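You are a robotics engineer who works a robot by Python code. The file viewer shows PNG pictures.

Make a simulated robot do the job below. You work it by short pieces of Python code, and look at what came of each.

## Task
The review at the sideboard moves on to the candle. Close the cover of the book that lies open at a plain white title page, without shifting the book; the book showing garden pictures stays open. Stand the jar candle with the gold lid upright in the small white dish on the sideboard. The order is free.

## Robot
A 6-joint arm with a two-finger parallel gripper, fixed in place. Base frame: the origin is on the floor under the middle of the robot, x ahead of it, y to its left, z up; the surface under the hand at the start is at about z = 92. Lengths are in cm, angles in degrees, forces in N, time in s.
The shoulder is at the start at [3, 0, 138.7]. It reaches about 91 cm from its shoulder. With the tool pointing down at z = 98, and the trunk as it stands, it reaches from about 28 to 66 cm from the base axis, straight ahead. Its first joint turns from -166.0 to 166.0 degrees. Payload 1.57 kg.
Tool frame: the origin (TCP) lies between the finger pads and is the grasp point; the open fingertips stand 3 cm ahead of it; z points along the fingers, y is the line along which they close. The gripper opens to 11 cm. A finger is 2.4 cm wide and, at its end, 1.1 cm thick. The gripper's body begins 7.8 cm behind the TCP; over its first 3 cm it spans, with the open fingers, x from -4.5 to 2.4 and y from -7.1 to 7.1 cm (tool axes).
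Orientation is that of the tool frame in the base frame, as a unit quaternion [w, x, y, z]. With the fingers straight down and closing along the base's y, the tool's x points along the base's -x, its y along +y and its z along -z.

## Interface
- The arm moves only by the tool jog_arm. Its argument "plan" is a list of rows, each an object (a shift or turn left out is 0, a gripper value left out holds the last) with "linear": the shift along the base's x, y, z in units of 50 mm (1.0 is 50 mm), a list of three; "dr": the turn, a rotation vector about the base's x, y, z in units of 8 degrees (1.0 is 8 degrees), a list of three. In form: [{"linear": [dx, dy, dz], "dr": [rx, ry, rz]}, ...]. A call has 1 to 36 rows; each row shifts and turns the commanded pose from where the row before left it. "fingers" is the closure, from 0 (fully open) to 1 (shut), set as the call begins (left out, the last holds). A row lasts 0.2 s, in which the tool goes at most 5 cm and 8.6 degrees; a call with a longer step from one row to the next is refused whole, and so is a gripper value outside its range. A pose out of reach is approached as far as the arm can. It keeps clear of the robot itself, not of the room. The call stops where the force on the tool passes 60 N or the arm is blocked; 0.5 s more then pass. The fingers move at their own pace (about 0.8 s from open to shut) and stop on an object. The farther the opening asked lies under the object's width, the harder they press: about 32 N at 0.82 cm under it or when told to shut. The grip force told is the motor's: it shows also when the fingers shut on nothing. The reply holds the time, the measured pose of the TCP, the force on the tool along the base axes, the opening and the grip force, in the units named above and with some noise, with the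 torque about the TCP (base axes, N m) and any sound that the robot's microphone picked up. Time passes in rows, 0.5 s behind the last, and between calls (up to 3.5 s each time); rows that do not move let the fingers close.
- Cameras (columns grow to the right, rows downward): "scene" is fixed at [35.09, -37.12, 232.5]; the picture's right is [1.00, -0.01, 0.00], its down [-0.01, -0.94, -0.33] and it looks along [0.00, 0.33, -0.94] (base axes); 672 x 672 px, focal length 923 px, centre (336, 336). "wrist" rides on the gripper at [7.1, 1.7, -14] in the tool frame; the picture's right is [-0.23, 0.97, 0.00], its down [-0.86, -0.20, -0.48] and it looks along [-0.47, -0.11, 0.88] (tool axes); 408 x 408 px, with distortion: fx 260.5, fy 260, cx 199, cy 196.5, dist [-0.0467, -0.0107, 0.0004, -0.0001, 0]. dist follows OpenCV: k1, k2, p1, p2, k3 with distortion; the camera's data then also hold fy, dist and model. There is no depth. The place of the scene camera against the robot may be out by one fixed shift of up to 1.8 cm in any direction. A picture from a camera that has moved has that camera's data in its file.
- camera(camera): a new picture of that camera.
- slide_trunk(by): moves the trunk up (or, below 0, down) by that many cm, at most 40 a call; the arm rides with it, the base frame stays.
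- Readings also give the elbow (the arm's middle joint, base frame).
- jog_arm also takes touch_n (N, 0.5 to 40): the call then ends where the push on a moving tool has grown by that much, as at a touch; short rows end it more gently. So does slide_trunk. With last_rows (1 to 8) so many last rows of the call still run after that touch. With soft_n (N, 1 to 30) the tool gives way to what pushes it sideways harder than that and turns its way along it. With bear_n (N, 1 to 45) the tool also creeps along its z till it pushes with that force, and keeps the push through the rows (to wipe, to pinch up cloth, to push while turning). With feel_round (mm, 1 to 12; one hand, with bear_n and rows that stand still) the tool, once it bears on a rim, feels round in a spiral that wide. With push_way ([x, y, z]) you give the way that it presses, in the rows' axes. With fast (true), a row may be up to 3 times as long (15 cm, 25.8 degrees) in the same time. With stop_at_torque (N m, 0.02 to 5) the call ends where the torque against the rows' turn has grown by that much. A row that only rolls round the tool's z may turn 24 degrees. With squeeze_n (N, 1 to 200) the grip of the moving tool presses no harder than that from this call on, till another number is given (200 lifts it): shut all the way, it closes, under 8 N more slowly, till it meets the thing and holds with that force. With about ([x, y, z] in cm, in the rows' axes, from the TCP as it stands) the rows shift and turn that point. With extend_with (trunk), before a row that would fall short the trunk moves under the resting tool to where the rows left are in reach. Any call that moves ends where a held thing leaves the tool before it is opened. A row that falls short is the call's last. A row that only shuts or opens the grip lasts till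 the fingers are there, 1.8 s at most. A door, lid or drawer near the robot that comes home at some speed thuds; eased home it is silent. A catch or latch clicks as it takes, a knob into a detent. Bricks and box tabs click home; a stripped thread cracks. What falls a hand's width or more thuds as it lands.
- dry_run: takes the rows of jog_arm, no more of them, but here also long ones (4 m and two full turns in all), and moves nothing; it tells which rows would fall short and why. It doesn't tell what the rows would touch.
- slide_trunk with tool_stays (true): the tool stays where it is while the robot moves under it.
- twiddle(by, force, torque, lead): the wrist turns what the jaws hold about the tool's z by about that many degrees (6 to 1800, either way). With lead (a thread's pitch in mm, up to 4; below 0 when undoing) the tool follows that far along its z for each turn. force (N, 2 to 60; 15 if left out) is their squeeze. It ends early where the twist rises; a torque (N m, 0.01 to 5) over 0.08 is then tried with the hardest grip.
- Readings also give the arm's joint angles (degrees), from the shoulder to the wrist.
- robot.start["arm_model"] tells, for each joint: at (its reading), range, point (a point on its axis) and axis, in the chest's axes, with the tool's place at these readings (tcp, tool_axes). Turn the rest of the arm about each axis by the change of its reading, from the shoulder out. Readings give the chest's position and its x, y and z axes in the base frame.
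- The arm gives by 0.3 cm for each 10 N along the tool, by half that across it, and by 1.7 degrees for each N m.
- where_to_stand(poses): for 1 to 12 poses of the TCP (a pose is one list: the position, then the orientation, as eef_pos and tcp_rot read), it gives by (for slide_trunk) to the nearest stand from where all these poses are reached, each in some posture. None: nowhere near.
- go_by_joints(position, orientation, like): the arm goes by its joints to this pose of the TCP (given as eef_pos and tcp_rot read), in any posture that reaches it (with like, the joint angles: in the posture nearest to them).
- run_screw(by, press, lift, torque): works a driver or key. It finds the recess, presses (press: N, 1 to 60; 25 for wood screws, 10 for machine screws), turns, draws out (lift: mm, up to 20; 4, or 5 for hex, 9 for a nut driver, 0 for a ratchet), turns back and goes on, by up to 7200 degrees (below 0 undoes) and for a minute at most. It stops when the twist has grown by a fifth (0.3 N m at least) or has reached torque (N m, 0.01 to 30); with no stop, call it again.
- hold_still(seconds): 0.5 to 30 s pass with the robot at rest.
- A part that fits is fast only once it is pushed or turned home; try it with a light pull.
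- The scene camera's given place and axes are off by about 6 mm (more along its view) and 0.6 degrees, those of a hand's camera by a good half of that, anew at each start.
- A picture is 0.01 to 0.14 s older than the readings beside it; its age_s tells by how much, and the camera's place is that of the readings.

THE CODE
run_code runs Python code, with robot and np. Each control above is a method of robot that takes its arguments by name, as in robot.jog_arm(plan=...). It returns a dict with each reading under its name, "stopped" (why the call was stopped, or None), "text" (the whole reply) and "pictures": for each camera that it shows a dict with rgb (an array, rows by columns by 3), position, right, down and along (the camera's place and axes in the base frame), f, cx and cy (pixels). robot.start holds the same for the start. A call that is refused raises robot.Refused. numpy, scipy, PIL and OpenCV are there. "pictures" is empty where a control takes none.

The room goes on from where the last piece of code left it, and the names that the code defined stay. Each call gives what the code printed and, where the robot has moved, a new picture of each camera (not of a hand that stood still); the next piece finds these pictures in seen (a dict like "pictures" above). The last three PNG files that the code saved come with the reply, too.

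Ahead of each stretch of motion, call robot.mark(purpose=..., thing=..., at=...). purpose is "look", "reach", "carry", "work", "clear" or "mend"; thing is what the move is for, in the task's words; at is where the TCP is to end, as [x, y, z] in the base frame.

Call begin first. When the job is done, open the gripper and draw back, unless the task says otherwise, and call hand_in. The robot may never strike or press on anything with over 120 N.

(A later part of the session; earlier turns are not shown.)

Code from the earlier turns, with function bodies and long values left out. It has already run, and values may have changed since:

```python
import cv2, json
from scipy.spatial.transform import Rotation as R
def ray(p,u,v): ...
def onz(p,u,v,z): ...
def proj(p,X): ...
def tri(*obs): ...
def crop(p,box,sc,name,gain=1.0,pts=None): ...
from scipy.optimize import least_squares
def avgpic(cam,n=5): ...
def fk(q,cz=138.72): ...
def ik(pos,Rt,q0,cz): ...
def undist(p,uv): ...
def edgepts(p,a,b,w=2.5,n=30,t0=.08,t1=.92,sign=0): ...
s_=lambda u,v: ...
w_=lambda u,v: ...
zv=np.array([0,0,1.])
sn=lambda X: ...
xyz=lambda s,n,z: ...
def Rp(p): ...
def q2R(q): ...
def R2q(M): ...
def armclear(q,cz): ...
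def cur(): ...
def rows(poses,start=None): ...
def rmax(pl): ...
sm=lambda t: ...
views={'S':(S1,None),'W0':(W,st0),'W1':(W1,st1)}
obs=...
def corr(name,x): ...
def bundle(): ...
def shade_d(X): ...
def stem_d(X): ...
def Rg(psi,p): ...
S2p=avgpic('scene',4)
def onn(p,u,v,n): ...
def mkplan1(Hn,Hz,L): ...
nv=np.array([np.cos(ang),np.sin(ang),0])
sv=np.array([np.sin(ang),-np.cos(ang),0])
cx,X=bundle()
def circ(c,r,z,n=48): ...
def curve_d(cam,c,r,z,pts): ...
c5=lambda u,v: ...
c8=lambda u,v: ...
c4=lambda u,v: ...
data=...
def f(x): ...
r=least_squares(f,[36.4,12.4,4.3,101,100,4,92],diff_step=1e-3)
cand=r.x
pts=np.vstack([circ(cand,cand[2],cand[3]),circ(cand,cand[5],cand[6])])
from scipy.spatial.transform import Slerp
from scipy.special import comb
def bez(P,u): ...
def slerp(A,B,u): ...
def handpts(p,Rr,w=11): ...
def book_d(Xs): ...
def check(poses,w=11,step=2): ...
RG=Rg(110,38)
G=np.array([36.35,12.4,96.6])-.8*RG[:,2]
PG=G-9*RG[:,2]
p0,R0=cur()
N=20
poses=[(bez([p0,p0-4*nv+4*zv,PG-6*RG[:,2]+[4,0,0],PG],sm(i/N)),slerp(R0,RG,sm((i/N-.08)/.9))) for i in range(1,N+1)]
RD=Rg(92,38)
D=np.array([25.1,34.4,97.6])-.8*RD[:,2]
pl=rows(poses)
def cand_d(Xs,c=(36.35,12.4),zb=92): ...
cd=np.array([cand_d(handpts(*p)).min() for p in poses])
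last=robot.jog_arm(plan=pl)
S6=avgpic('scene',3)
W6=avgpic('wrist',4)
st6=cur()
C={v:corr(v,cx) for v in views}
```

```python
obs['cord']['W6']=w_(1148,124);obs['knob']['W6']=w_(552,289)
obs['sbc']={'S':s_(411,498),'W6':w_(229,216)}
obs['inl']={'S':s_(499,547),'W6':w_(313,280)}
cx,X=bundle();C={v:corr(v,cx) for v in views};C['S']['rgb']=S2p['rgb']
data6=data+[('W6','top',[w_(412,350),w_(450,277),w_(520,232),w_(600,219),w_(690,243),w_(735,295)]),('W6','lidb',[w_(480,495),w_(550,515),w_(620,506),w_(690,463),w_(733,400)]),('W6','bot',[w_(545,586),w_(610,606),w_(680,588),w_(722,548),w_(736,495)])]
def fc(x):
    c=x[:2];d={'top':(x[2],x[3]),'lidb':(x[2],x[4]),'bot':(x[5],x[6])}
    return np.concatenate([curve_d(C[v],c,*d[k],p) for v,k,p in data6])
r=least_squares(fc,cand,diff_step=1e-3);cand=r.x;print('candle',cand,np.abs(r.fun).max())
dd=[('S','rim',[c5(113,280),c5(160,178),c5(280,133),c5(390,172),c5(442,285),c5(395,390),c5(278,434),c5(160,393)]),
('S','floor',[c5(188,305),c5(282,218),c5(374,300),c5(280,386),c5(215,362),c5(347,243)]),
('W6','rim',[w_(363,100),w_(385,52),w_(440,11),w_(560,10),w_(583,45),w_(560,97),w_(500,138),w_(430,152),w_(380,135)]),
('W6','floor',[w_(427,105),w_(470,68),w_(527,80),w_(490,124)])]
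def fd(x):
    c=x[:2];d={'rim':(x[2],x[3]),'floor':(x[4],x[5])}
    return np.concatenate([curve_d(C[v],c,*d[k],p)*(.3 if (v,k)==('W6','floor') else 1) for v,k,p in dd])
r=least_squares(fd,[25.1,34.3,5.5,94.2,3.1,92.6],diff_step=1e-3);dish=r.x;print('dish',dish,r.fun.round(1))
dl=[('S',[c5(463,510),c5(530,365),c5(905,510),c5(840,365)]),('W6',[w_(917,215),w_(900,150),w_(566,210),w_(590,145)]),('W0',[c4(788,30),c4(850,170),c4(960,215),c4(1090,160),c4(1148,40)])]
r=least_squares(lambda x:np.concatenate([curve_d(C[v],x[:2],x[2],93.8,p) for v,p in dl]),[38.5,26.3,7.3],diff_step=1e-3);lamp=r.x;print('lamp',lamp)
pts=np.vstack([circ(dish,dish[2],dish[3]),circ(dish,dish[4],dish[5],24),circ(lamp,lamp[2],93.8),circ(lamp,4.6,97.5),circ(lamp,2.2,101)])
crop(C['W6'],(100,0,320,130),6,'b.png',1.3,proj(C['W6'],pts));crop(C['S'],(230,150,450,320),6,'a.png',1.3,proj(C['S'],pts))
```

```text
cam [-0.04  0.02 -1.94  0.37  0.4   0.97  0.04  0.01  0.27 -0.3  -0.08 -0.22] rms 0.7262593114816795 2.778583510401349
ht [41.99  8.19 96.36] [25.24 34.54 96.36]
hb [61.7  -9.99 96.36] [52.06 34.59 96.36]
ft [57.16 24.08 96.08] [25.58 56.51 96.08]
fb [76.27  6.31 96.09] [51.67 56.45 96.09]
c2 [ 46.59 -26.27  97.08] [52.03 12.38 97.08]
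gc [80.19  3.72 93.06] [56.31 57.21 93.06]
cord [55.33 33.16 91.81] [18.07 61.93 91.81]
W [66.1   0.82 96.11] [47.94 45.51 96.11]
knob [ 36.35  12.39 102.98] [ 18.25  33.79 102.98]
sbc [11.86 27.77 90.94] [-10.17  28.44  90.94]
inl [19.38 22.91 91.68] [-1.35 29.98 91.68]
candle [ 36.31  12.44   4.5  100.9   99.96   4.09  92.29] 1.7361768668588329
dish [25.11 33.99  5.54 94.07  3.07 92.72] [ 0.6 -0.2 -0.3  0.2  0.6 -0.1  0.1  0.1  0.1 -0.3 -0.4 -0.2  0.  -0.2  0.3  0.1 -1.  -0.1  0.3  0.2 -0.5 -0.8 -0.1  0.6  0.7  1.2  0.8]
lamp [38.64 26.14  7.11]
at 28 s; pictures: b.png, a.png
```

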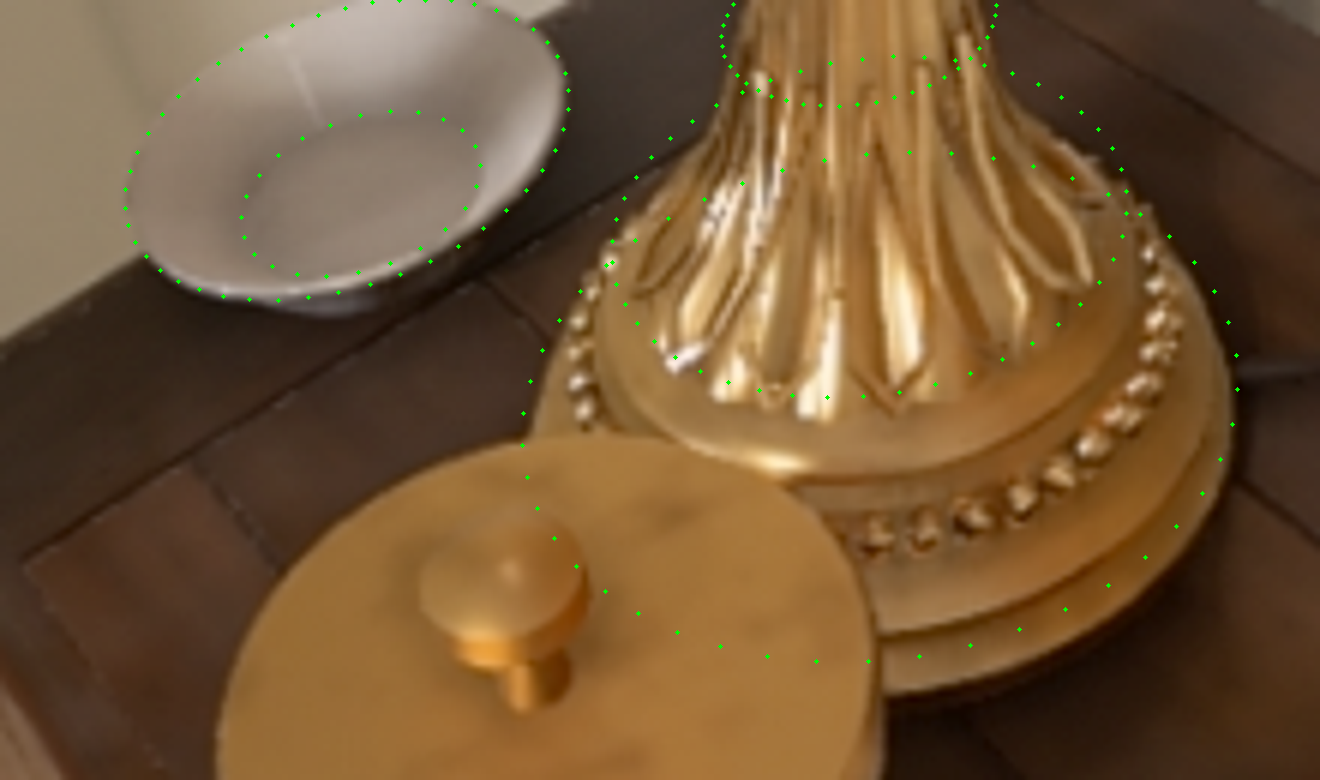

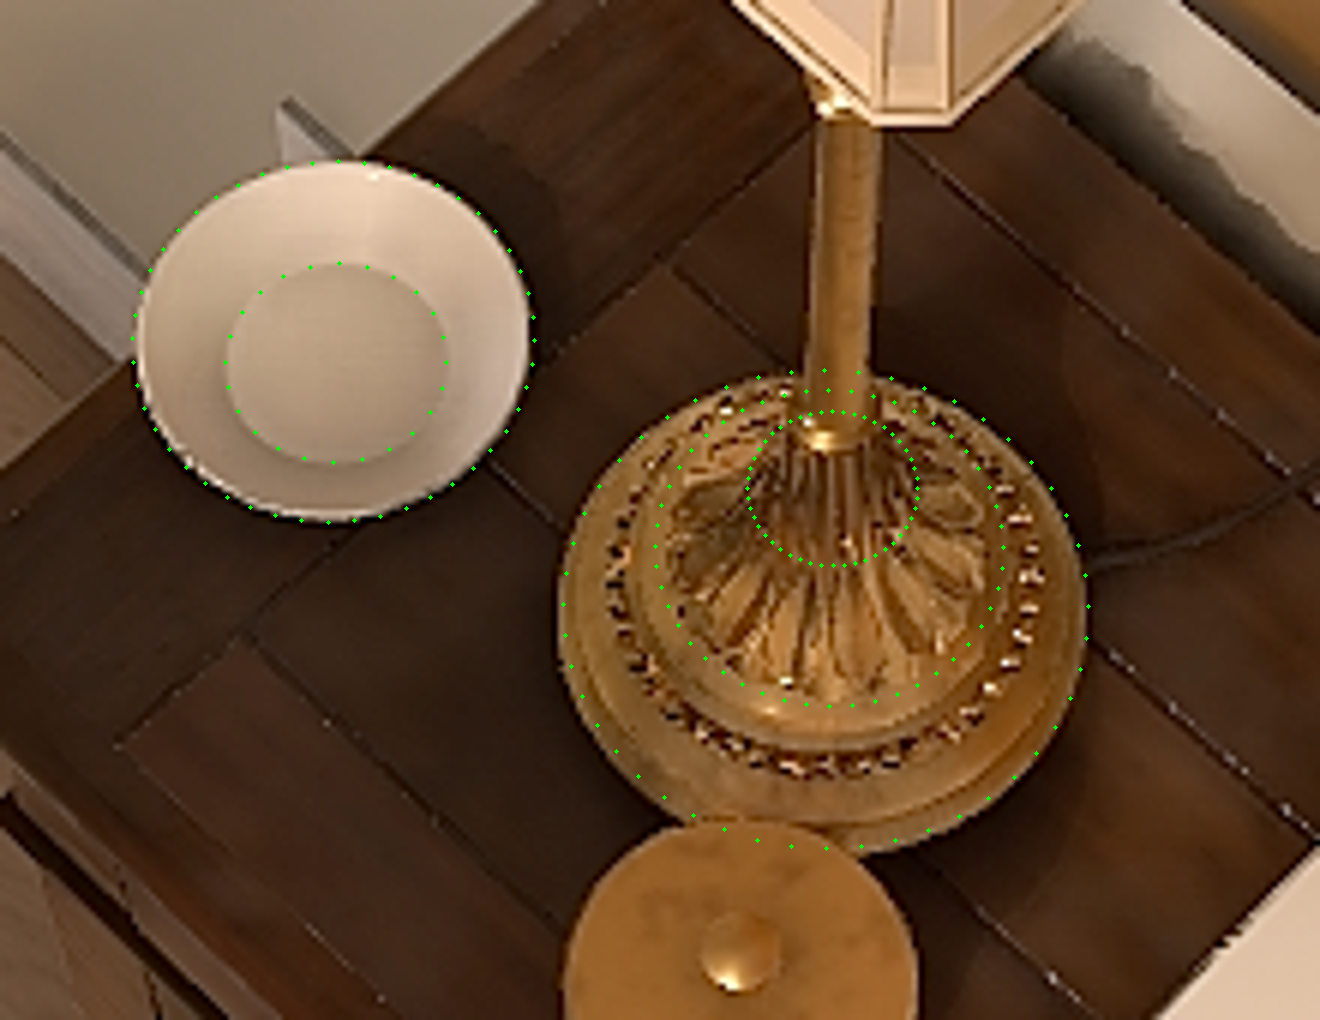

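```python
G=np.array([36.31,12.43,96.6])-.8*RG[:,2];p0,R0=cur();N=8
poses=[(p0+(G-p0)*sm(i/N),slerp(R0,RG,sm(i/N))) for i in range(1,N+1)]
robot.mark(purpose='reach',thing='jar candle with the gold lid',at=[float(x) for x in G])
last=robot.jog_arm(plan=rows(poses));print(G);print(last['text'])
if last['stopped'] is None and np.linalg.norm(last['wrist_force'])<3 and np.linalg.norm(cur()[0]-G)<.45:
    last=robot.jog_arm(plan=[{'linear':[0,0,0]}],fingers=1,squeeze_n=28);print(last['text'])
S7=avgpic('scene',3);W7=avgpic('wrist',4);st7=cur();views['W7']=(W7,st7);C={v:corr(v,cx) for v in views}
pts=np.vstack([circ(cand,cand[2],cand[3]),circ(cand,cand[5],cand[6]),circ(dish,dish[2],dish[3])])
crop(S7,(200,130,500,430),4,'a.png',1.3);crop(W7,(0,0,408,408),3,'b.png',1.3,proj(C['W7'],pts))
```

```text
[36.53 11.84 97.09]
time_s: 29.4
eef_pos: [36.43, 11.75, 97.0]
tcp_rot: [-0.362, 0.514, 0.735, 0.253]
wrist_force: [0.4, 1.4, -0.5]
moment: [0.01, 0.01, 0.02]
width: 11.01
grip_force: 0.0
joint angles: [9.1, 33.7, 0.0, 117.4, 23.9, 82.4, 3.1]
elbow: [24.71, -3.55, 137.91]
joints allow a turn about the tool's z of: [170.0, -170.0]
trunk travel left (down, up): [-10.5, 48.5]
chest position: [0.14, 0.01, 111.29]
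chest axes: [[1.0, 0.0, -0.0001], [0.0, 1.0, 0.0], [0.0001, 0.0, 1.0]]
time_s: 31.0
eef_pos: [36.38, 11.62, 96.91]
tcp_rot: [-0.362, 0.514, 0.735, 0.253]
wrist_force: [-0.5, 0.5, 0.4]
mean force: [-0.15, -0.01, 0.05]
moment: [0.03, -0.01, -0.01]
width: 7.98
grip_force: 26.6
joint angles: [9.1, 33.6, 0.0, 117.6, 23.9, 82.3, 3.1]
elbow: [24.71, -3.55, 137.91]
joints allow a turn about the tool's z of: [170.0, -170.0]
trunk travel left (down, up): [-10.5, 48.5]
chest position: [0.13, 0.01, 111.29]
chest axes: [[1.0, 0.0, 0.0], [0.0, 1.0, 0.0], [0.0, 0.0, 1.0]]
at 31 s; pictures: scene, wrist, a.png, b.png
```

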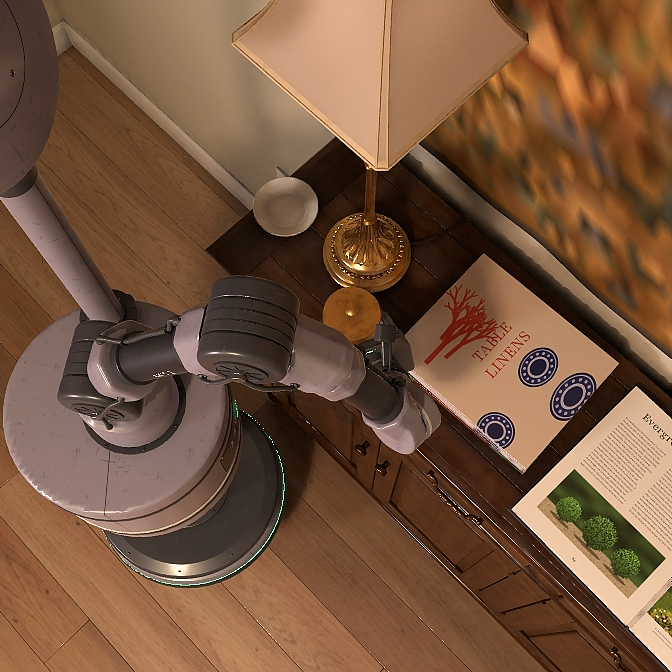

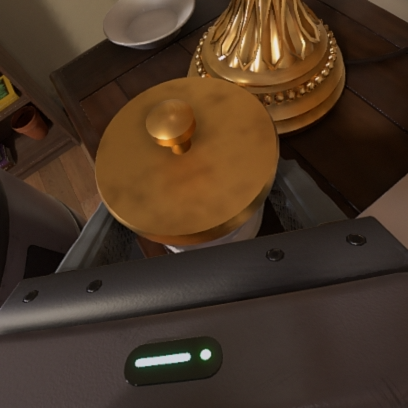

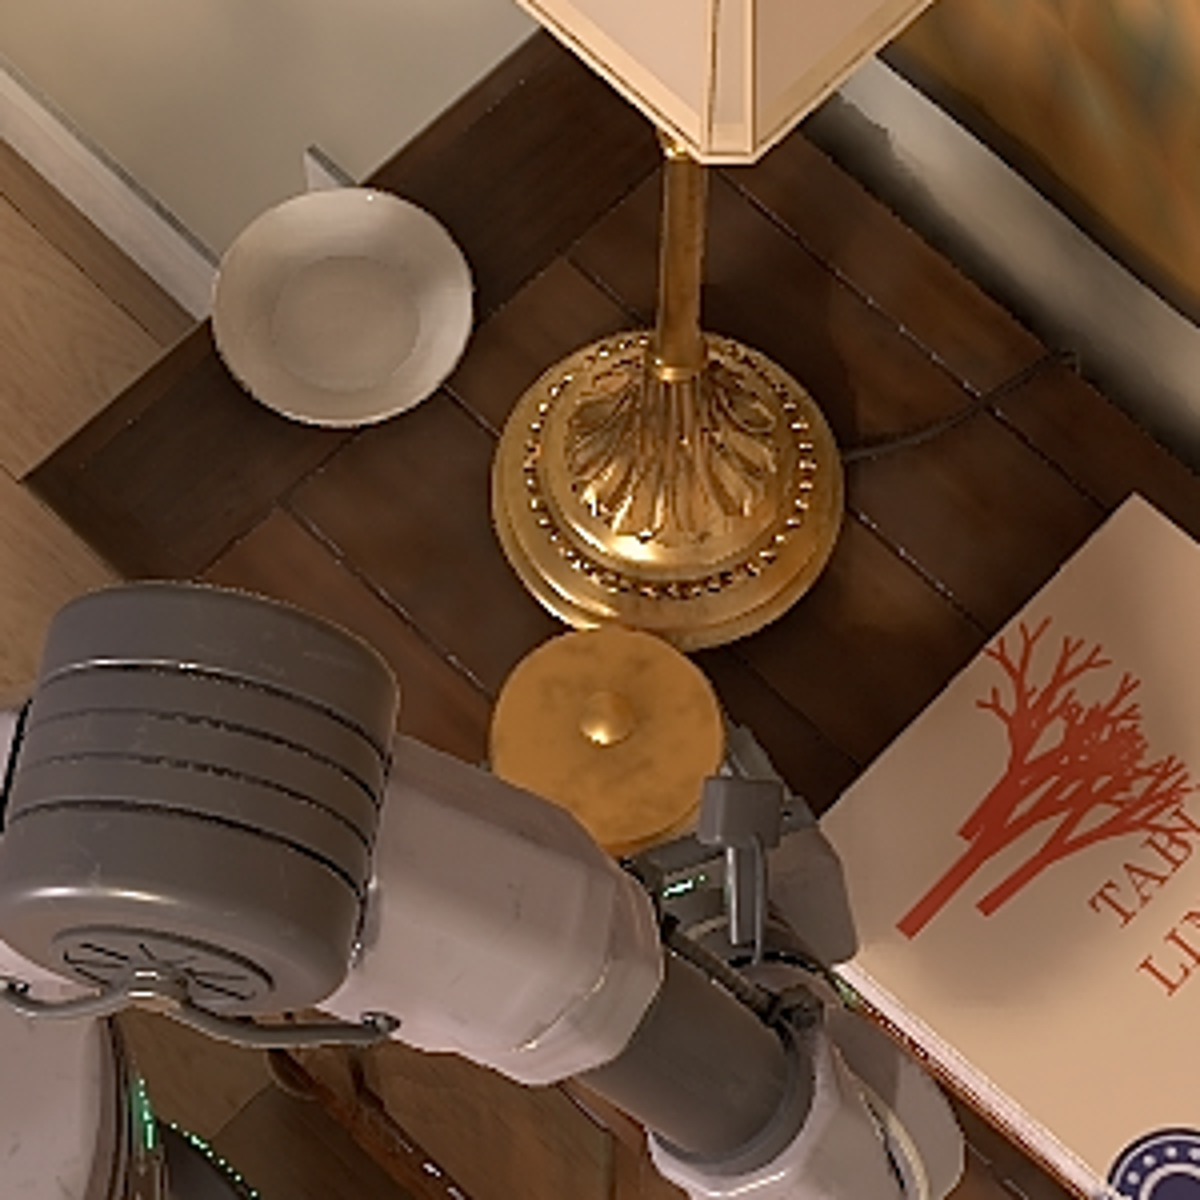

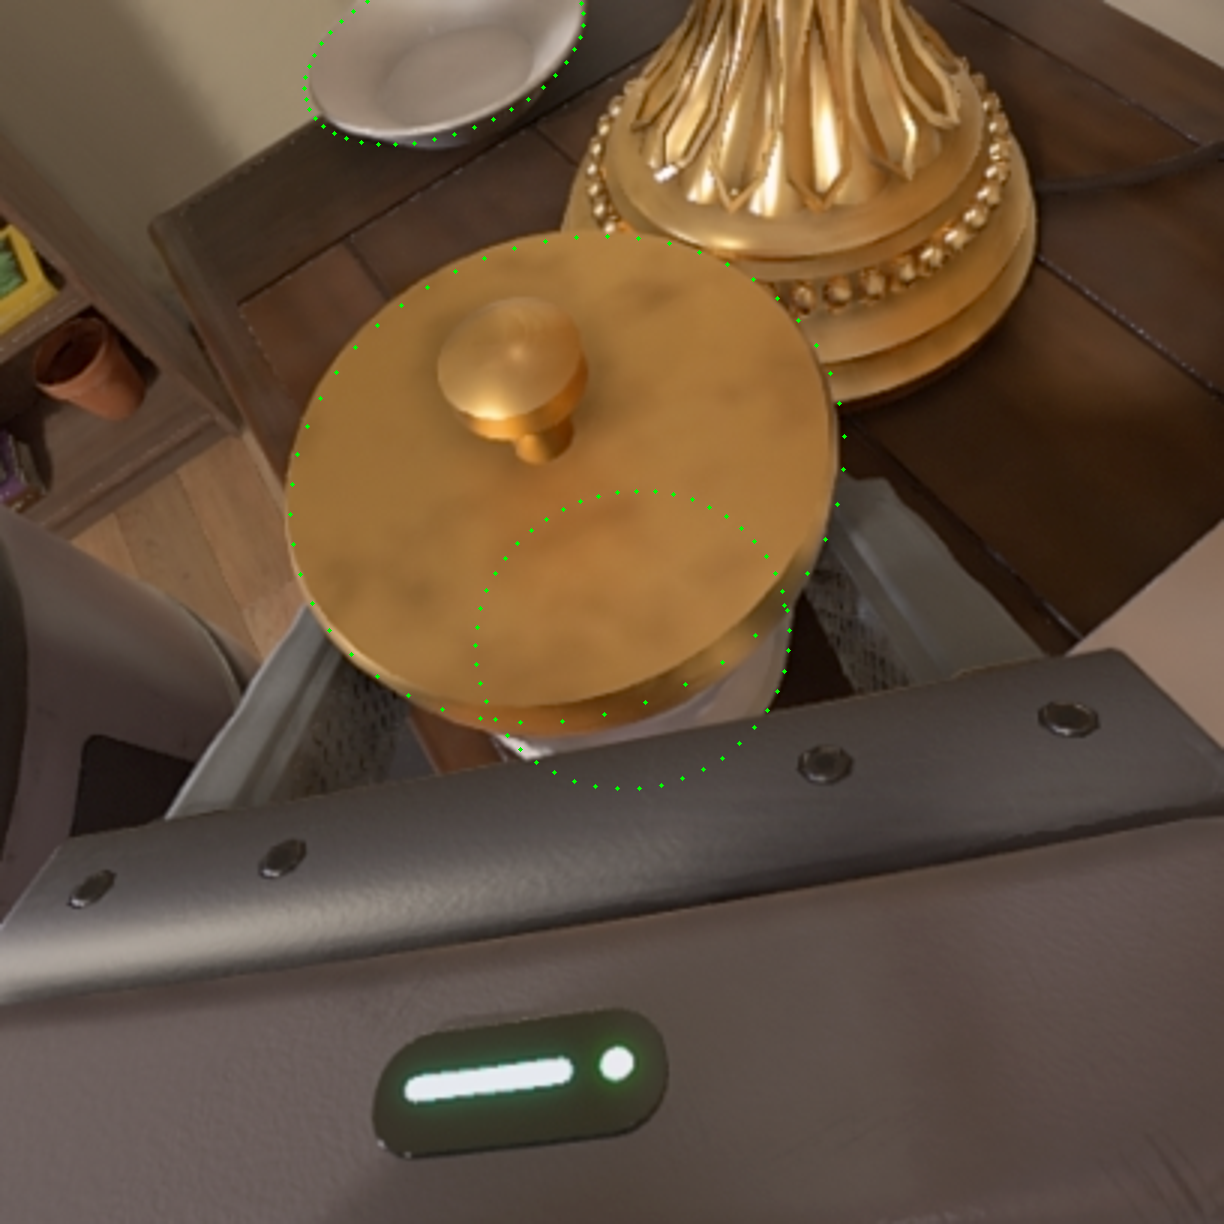

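```python
dd.append(('W7','rim',[w_(306,75),w_(325,32),w_(358,2),w_(583,8),w_(560,62),w_(490,115),w_(400,140),w_(335,128)]))
r=least_squares(fd,dish,diff_step=1e-3);dish=r.x;print('dish',dish)
def stem_d(X):
    zs=np.linspace(92,146,109);rs=np.interp(zs,[94,95.5,96.8,97.5,99.5,101,105],[7.2,6.4,5.3,4.7,3,2.3,1.4])
    rr=np.linalg.norm(X[...,:2]-[38.64,26.2],axis=-1)
    return np.hypot(np.maximum(rr[...,None]-rs,0),X[...,2][...,None]-zs).min(-1)
p0,R0=cur();p0=np.array([36.41,11.70,96.96])
cb=R0.T@(np.array([36.2,12.38,92.0])-p0);print('base in tool',cb)
yaw=lambda a:R.from_euler('z',a,degrees=True).as_matrix()
B0=p0+R0@cb;B1=np.array([dish[0],dish[1],95.0]);N=22;poses=[]
for i in range(1,N+1):
    u=sm(i/N);B=bez([B0,B0+[-.5,0,6],[25.5,14,96.5],[24,24,96.5],B1+[-.3,-2,1.5],B1],u);Rr=yaw(-17*sm((u-.5)/.5))@R0
    poses.append((B-Rr@cb,Rr))
check(poses,w=8,step=1)
Tp,Rq=poses[-1];check([(Tp-2*zv,Rq)],w=10.2)
pl=rows(poses,(p0,R0));print(rmax(pl));print(robot.dry_run(plan=pl+[{'linear':[0,0,-.5]}])['text'])
```

```text
dish [25.14 33.94  5.51 94.2   3.07 92.79]
base in tool [-3.5   0.04  3.59]
0 [36.39 11.7  97.14] [  9.  33.   0. 118.  24.  83.   3.] 0.0 arm [12.56 22.19] hand: book 1.6 lamp 3.5 zmin 94.4
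1 [36.3  11.71 97.62] [  9.  33.   0. 118.  23.  83.   3.] 0.0 arm [12.61 22.3 ] hand: book 2.1 lamp 3.7 zmin 94.8
2 [36.06 11.75 98.3 ] [  9.  32.   0. 118.  23.  84.   4.] 0.0 arm [12.71 22.48] hand: book 2.7 lamp 3.9 zmin 95.5
3 [35.57 11.86 99.06] [  9.  30.   0. 119.  23.  84.   4.] 0.0 arm [12.87 22.72] hand: book 3.5 lamp 4.2 zmin 96.3
4 [34.79 12.11 99.8 ] [  9.  28.   0. 121.  23.  84.   4.] 0.0 arm [13.07 23.  ] hand: book 4.3 lamp 4.5 zmin 97.0
5 [ 33.71  12.56 100.43] [  8.  26.   0. 123.  23.  84.   4.] 0.0 arm [13.32 23.3 ] hand: book 4.9 lamp 4.5 zmin 97.6
6 [ 32.39  13.29 100.91] [  8.  24.   0. 126.  24.  83.   5.] 0.0 arm [13.57 23.23] hand: book 5.4 lamp 4.3 zmin 98.1
7 [ 30.95  14.35 101.24] [  6.  22.   0. 129.  26.  82.   5.] 0.0 arm [13.79 22.12] hand: book 5.8 lamp 4.1 zmin 98.5
8 [ 29.5   15.78 101.43] [  4.  20.   0. 132.  29.  80.   5.] 0.0 arm [13.92 20.71] hand: book 6.7 lamp 3.8 zmin 98.6
9 [ 28.18  17.54 101.51] [  1.  18.   0. 135.  32.  78.   6.] 0.0 arm [13.93 19.04] hand: book 7.9 lamp 3.5 zmin 98.7
10 [ 27.06  19.57 101.51] [ -3.  17.   0. 137.  36.  75.   7.] 0.0 arm [13.8  17.15] hand: book 9.5 lamp 3.4 zmin 98.7
11 [ 26.19  21.76 101.45] [ -7.  16.   0. 139.  42.  72.   8.] 0.0 arm [13.65 15.3 ] hand: book 10.7 lamp 3.5 zmin 98.7
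12 [ 25.57  24.   101.36] [-11.  15.   0. 141.  49.  69.  10.] 0.0 arm [13.59 13.73] hand: book 12.0 lamp 3.8 zmin 98.6
13 [ 25.2   26.14 101.24] [-15.  14.   0. 142.  56.  65.  11.] 0.0 arm [13.54 12.45] hand: book 13.1 lamp 4.1 zmin 98.5
14 [ 25.    28.06 101.09] [-20.  14.   0. 144.  64.  61.  12.] 0.0 arm [13.26 11.46] hand: book 14.2 lamp 4.3 zmin 98.3
15 [ 24.94  29.7  100.92] [-23.  14.   0. 144.  72.  58.  12.] 0.0 arm [12.98 10.73] hand: book 15.1 lamp 4.6 zmin 98.1
16 [ 24.96  30.99 100.72] [-26.  14.   0. 145.  78.  56.  12.] 0.0 arm [12.72 10.2 ] hand: book 15.8 lamp 4.3 zmin 97.9
17 [ 25.01  31.94 100.51] [-28.  14.   0. 145.  82.  55.  12.] 0.0 arm [12.49  9.81] hand: book 16.3 lamp 4.0 zmin 97.7
18 [ 25.06  32.58 100.3 ] [-30.  15.   0. 145.  85.  54.  12.] 0.0 arm [12.31  9.51] hand: book 16.6 lamp 3.8 zmin 97.5
19 [ 25.11  32.97 100.13] [-31.  15.   0. 144.  87.  53.  11.] 0.0 arm [12.17  9.3 ] hand: book 16.7 lamp 3.6 zmin 97.3
20 [ 25.14  33.17 100.  ] [-31.  16.   0. 144.  87.  53.  11.] 0.0 arm [12.08  9.16] hand: book 16.8 lamp 3.5 zmin 97.2
21 [25.14 33.23 99.96] [-31.  16.   0. 144.  87.  53.  11.] 0.0 arm [12.04  9.11] hand: book 16.8 lamp 3.4 zmin 97.2
0 [25.14 33.23 97.96] [-31.  20.   0. 145.  91.  54.   5.] 0.0 arm [10.15  9.17] hand: book 16.0 lamp 2.2 zmin 95.2
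(22, np.float64(2.362780470593844), np.float64(3.0874219732637815))
every row is in reach
at 31 s; pictures: scene, wrist
```

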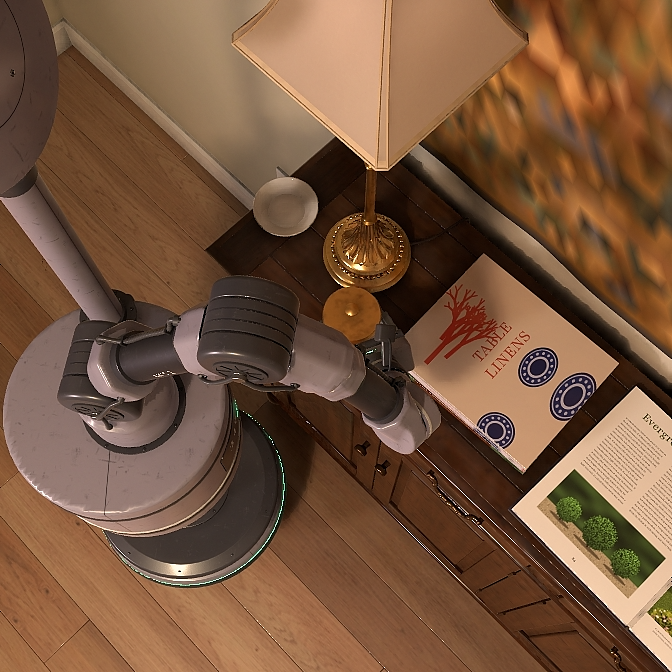

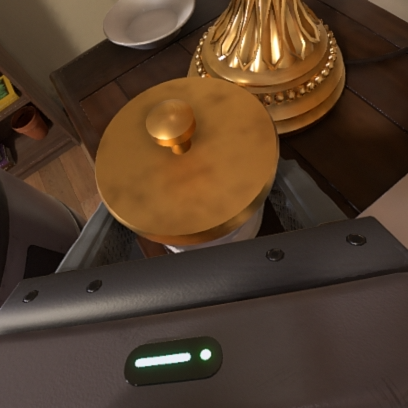

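```python
robot.mark(purpose='carry',thing='jar candle with the gold lid',at=[float(x) for x in poses[-1][0]])
last=robot.jog_arm(plan=pl);print(last['text']);cmd=poses[-1]
S8=avgpic('scene',4);W8=avgpic('wrist',5);st8=cur();views['W8']=(W8,st8);C={v:corr(v,cx) for v in views};C['S']['rgb']=S8['rgb']
B=st8[0]+st8[1]@cb;print('base',B,'rot err',np.degrees(R.from_matrix(st8[1]@cmd[1].T).as_rotvec()))
pts=np.vstack([circ(B,cand[2],B[2]+8.9),circ(dish,dish[2],dish[3])])
crop(C['S'],(220,120,400,300),6,'a.png',1.3,proj(C['S'],pts));crop(W8,(0,0,408,408),3,'b.png',1.3,proj(C['W8'],pts))
```

```text
time_s: 35.9
eef_pos: [25.25, 33.17, 99.9]
tcp_rot: [-0.322, 0.617, 0.651, 0.303]
wrist_force: [0.0, 0.7, -4.2]
moment: [-0.03, -0.01, 0.03]
width: 7.98
grip_force: 25.6
joint angles: [-30.8, 15.8, 0.0, 144.2, 86.7, 53.5, 11.1]
elbow: [14.02, 6.7, 143.05]
joints allow a turn about the tool's z of: [160.0, -180.0]
trunk travel left (down, up): [-10.5, 48.5]
chest position: [0.15, 0.04, 111.29]
chest axes: [[1.0, 0.0, -0.0002], [0.0, 1.0, -0.0003], [0.0002, 0.0003, 1.0]]
base [25.23 33.89 94.94] rot err [0.04 0.15 0.08]
at 36 s; pictures: scene, wrist, a.png, b.png
```

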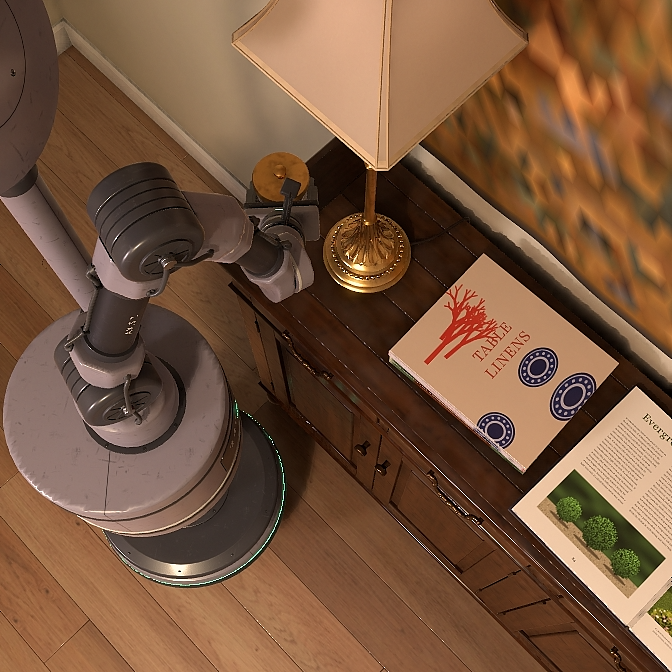

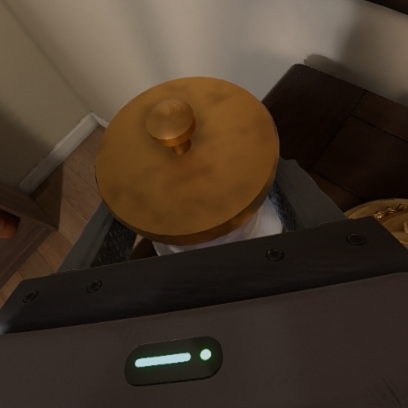

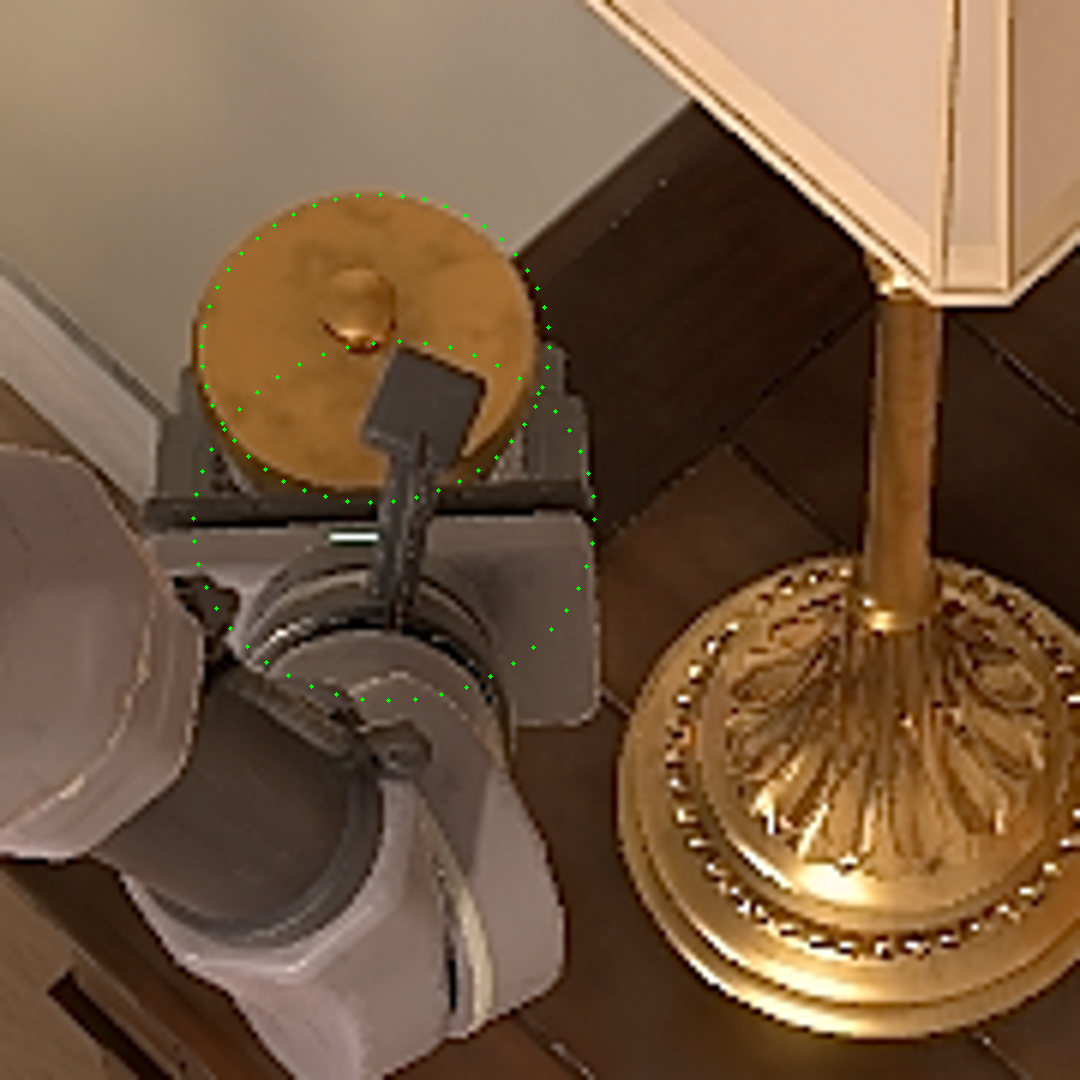

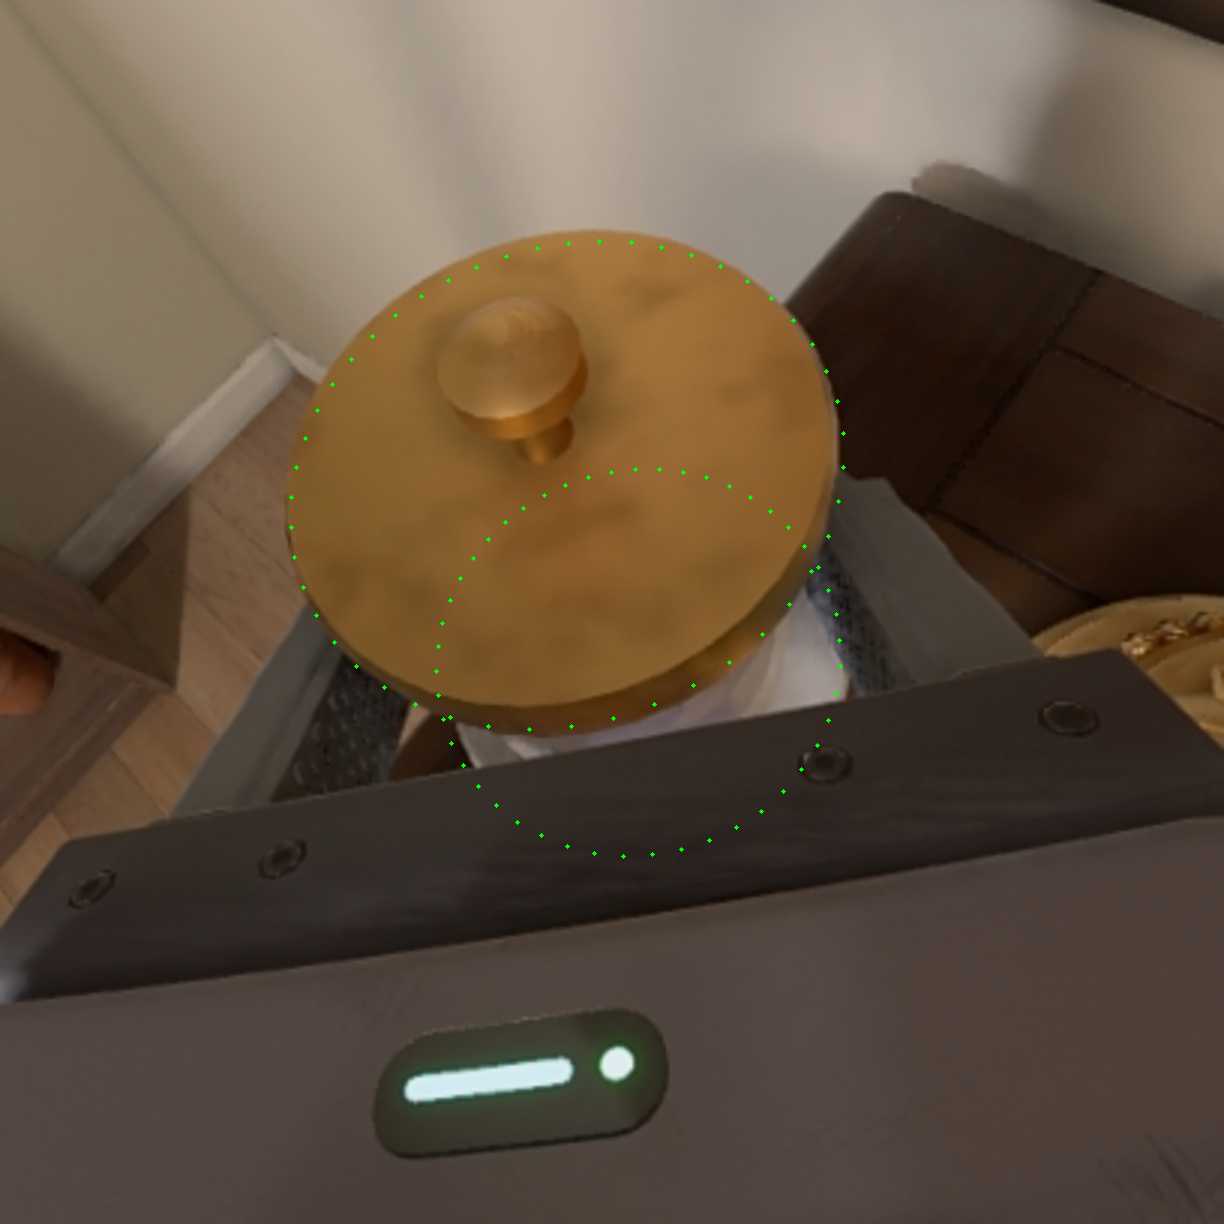

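```python
dz=[.3,.4,.35,.2]+[.1]*13
pl=[{'linear':[(.035 if i<3 else 0)/5,(.025 if i<3 else 0)/5,-d/5]} for i,d in enumerate(dz)]
robot.mark(purpose='carry',thing='jar candle with the gold lid',at=[25.33,33.25,98.1])
last=robot.jog_arm(plan=pl,touch_n=3.0);print(last['text'])
S9=avgpic('scene',4);W9=avgpic('wrist',5);st9=cur();views['W9']=(W9,st9);C={v:corr(v,cx) for v in views};C['S']['rgb']=S9['rgb']
B=st9[0]+st9[1]@cb;print('base',B)
pts=np.vstack([circ(B,cand[2],B[2]+8.9),circ(dish,dish[2],dish[3])])
crop(C['S'],(220,120,400,300),6,'a.png',1.3,proj(C['S'],pts));crop(W9,(0,0,408,408),3,'b.png',1.3,proj(C['W9'],pts))
```

```text
time_s: 38.5
eef_pos: [25.35, 33.0, 98.23]
tcp_rot: [-0.322, 0.617, 0.651, 0.303]
wrist_force: [0.4, 0.4, -4.5]
moment: [-0.04, 0.01, -0.01]
width: 7.98
grip_force: 25.3
joint angles: [-30.6, 19.3, 0.0, 144.2, 89.5, 54.4, 6.2]
elbow: [15.73, 7.67, 142.25]
joints allow a turn about the tool's z of: [160.0, -170.0]
trunk travel left (down, up): [-10.6, 48.4]
chest position: [0.15, 0.02, 111.28]
chest axes: [[1.0, 0.0, -0.0002], [0.0, 1.0, -0.0001], [0.0002, 0.0001, 1.0]]
stopped in row 11: the force on the tool changed by as much as was asked; the commanded pose now lies on the row's line, as far along as the tool got
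base [25.33 33.72 93.27]
at 39 s; pictures: scene, wrist, a.png, b.png
```

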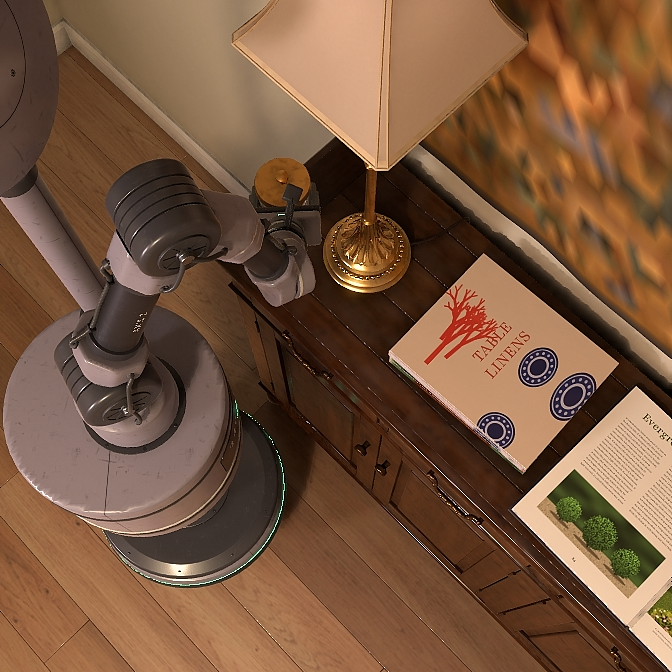

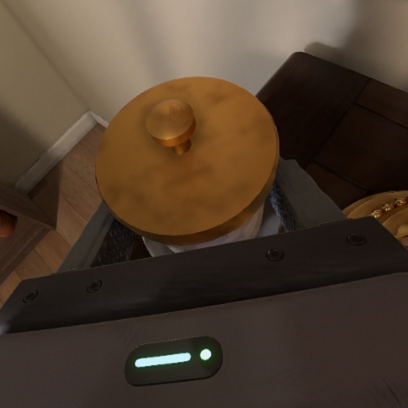

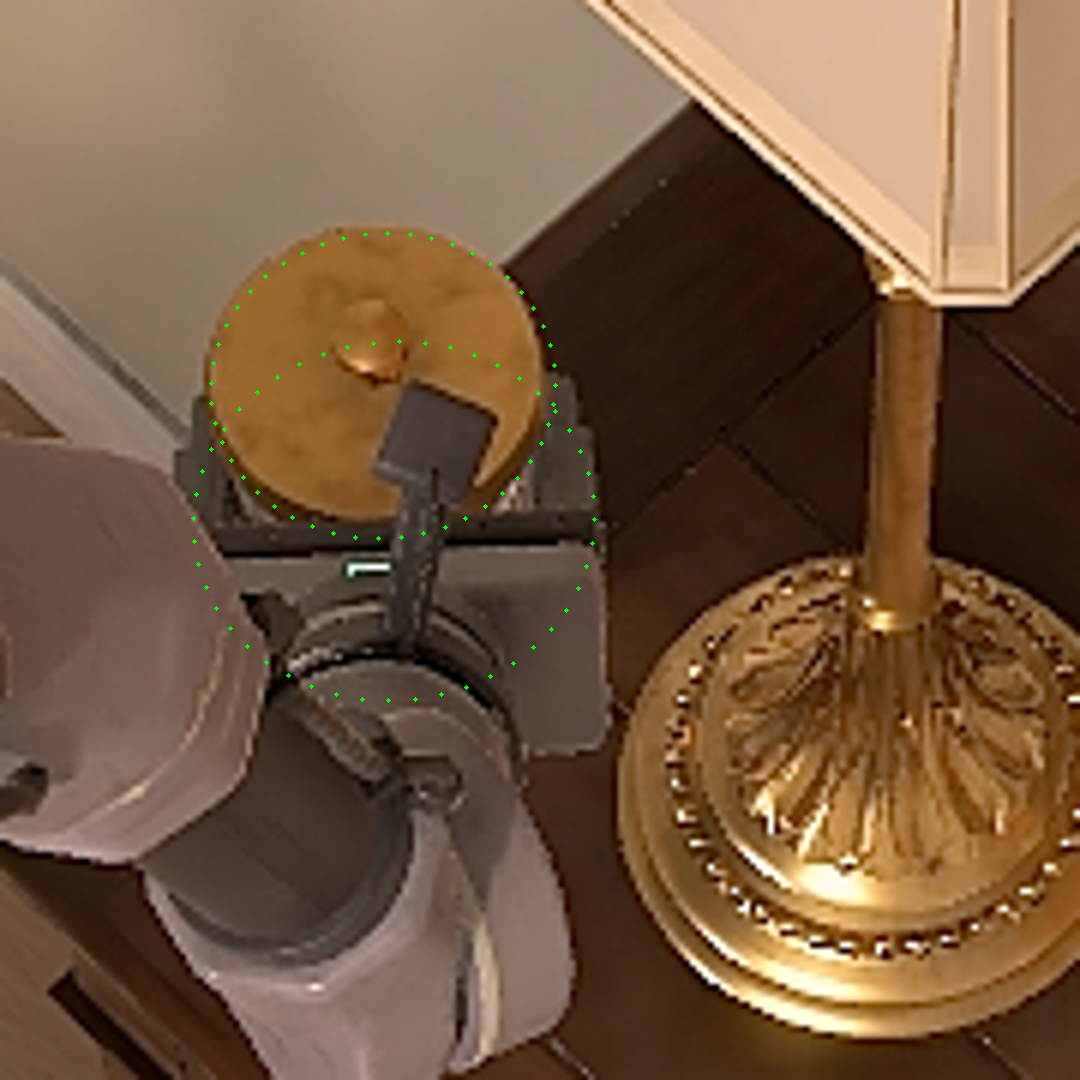

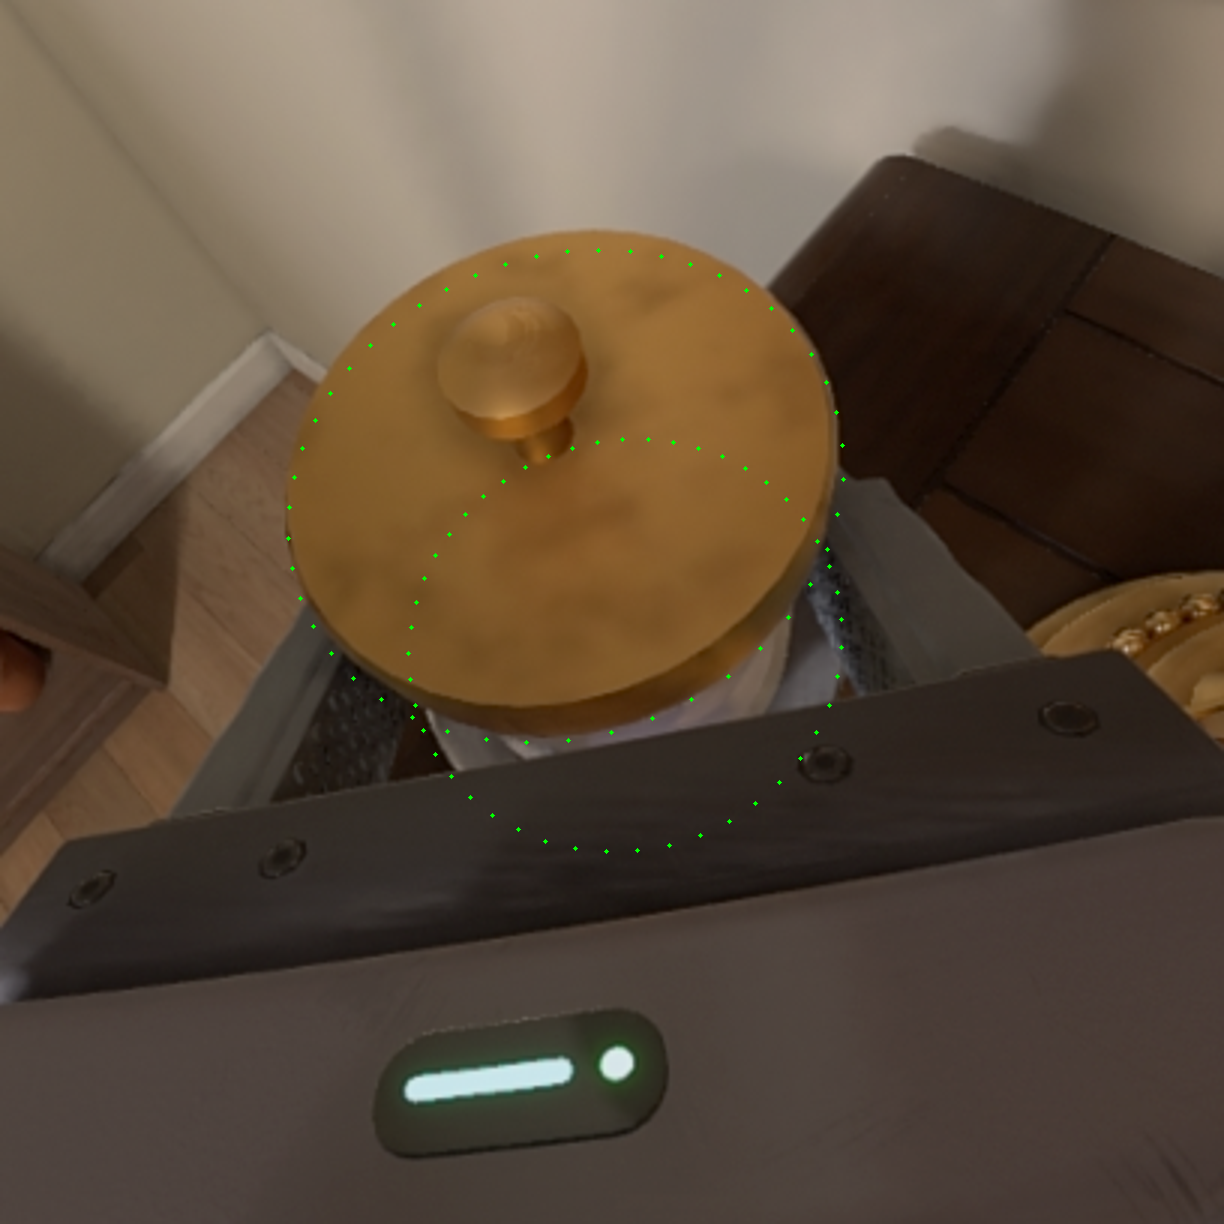

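```python
robot.mark(purpose='carry',thing='jar candle with the gold lid',at=[25.33,33.2,98.05])
last=robot.jog_arm(plan=[{'linear':[0,0,-.08/5]}]*2+[{'linear':[0,0,0]}]*3);print(last['text'])
```

```text
time_s: 39.6
eef_pos: [25.34, 33.17, 98.29]
tcp_rot: [-0.324, 0.616, 0.65, 0.304]
wrist_force: [2.2, -1.5, 1.7]
mean force: [2.92, -2.23, 2.55]
moment: [0.0, 0.01, -0.01]
width: 7.98
grip_force: 25.8
joint angles: [-30.7, 19.4, 0.0, 144.3, 89.9, 54.6, 5.8]
elbow: [15.49, 7.37, 142.29]
joints allow a turn about the tool's z of: [160.0, -170.0]
trunk travel left (down, up): [-10.6, 48.4]
chest position: [0.15, -0.02, 111.29]
chest axes: [[1.0, 0.0, -0.0002], [0.0, 1.0, 0.0003], [0.0002, -0.0003, 1.0]]
at 40 s; pictures: scene, wrist
```

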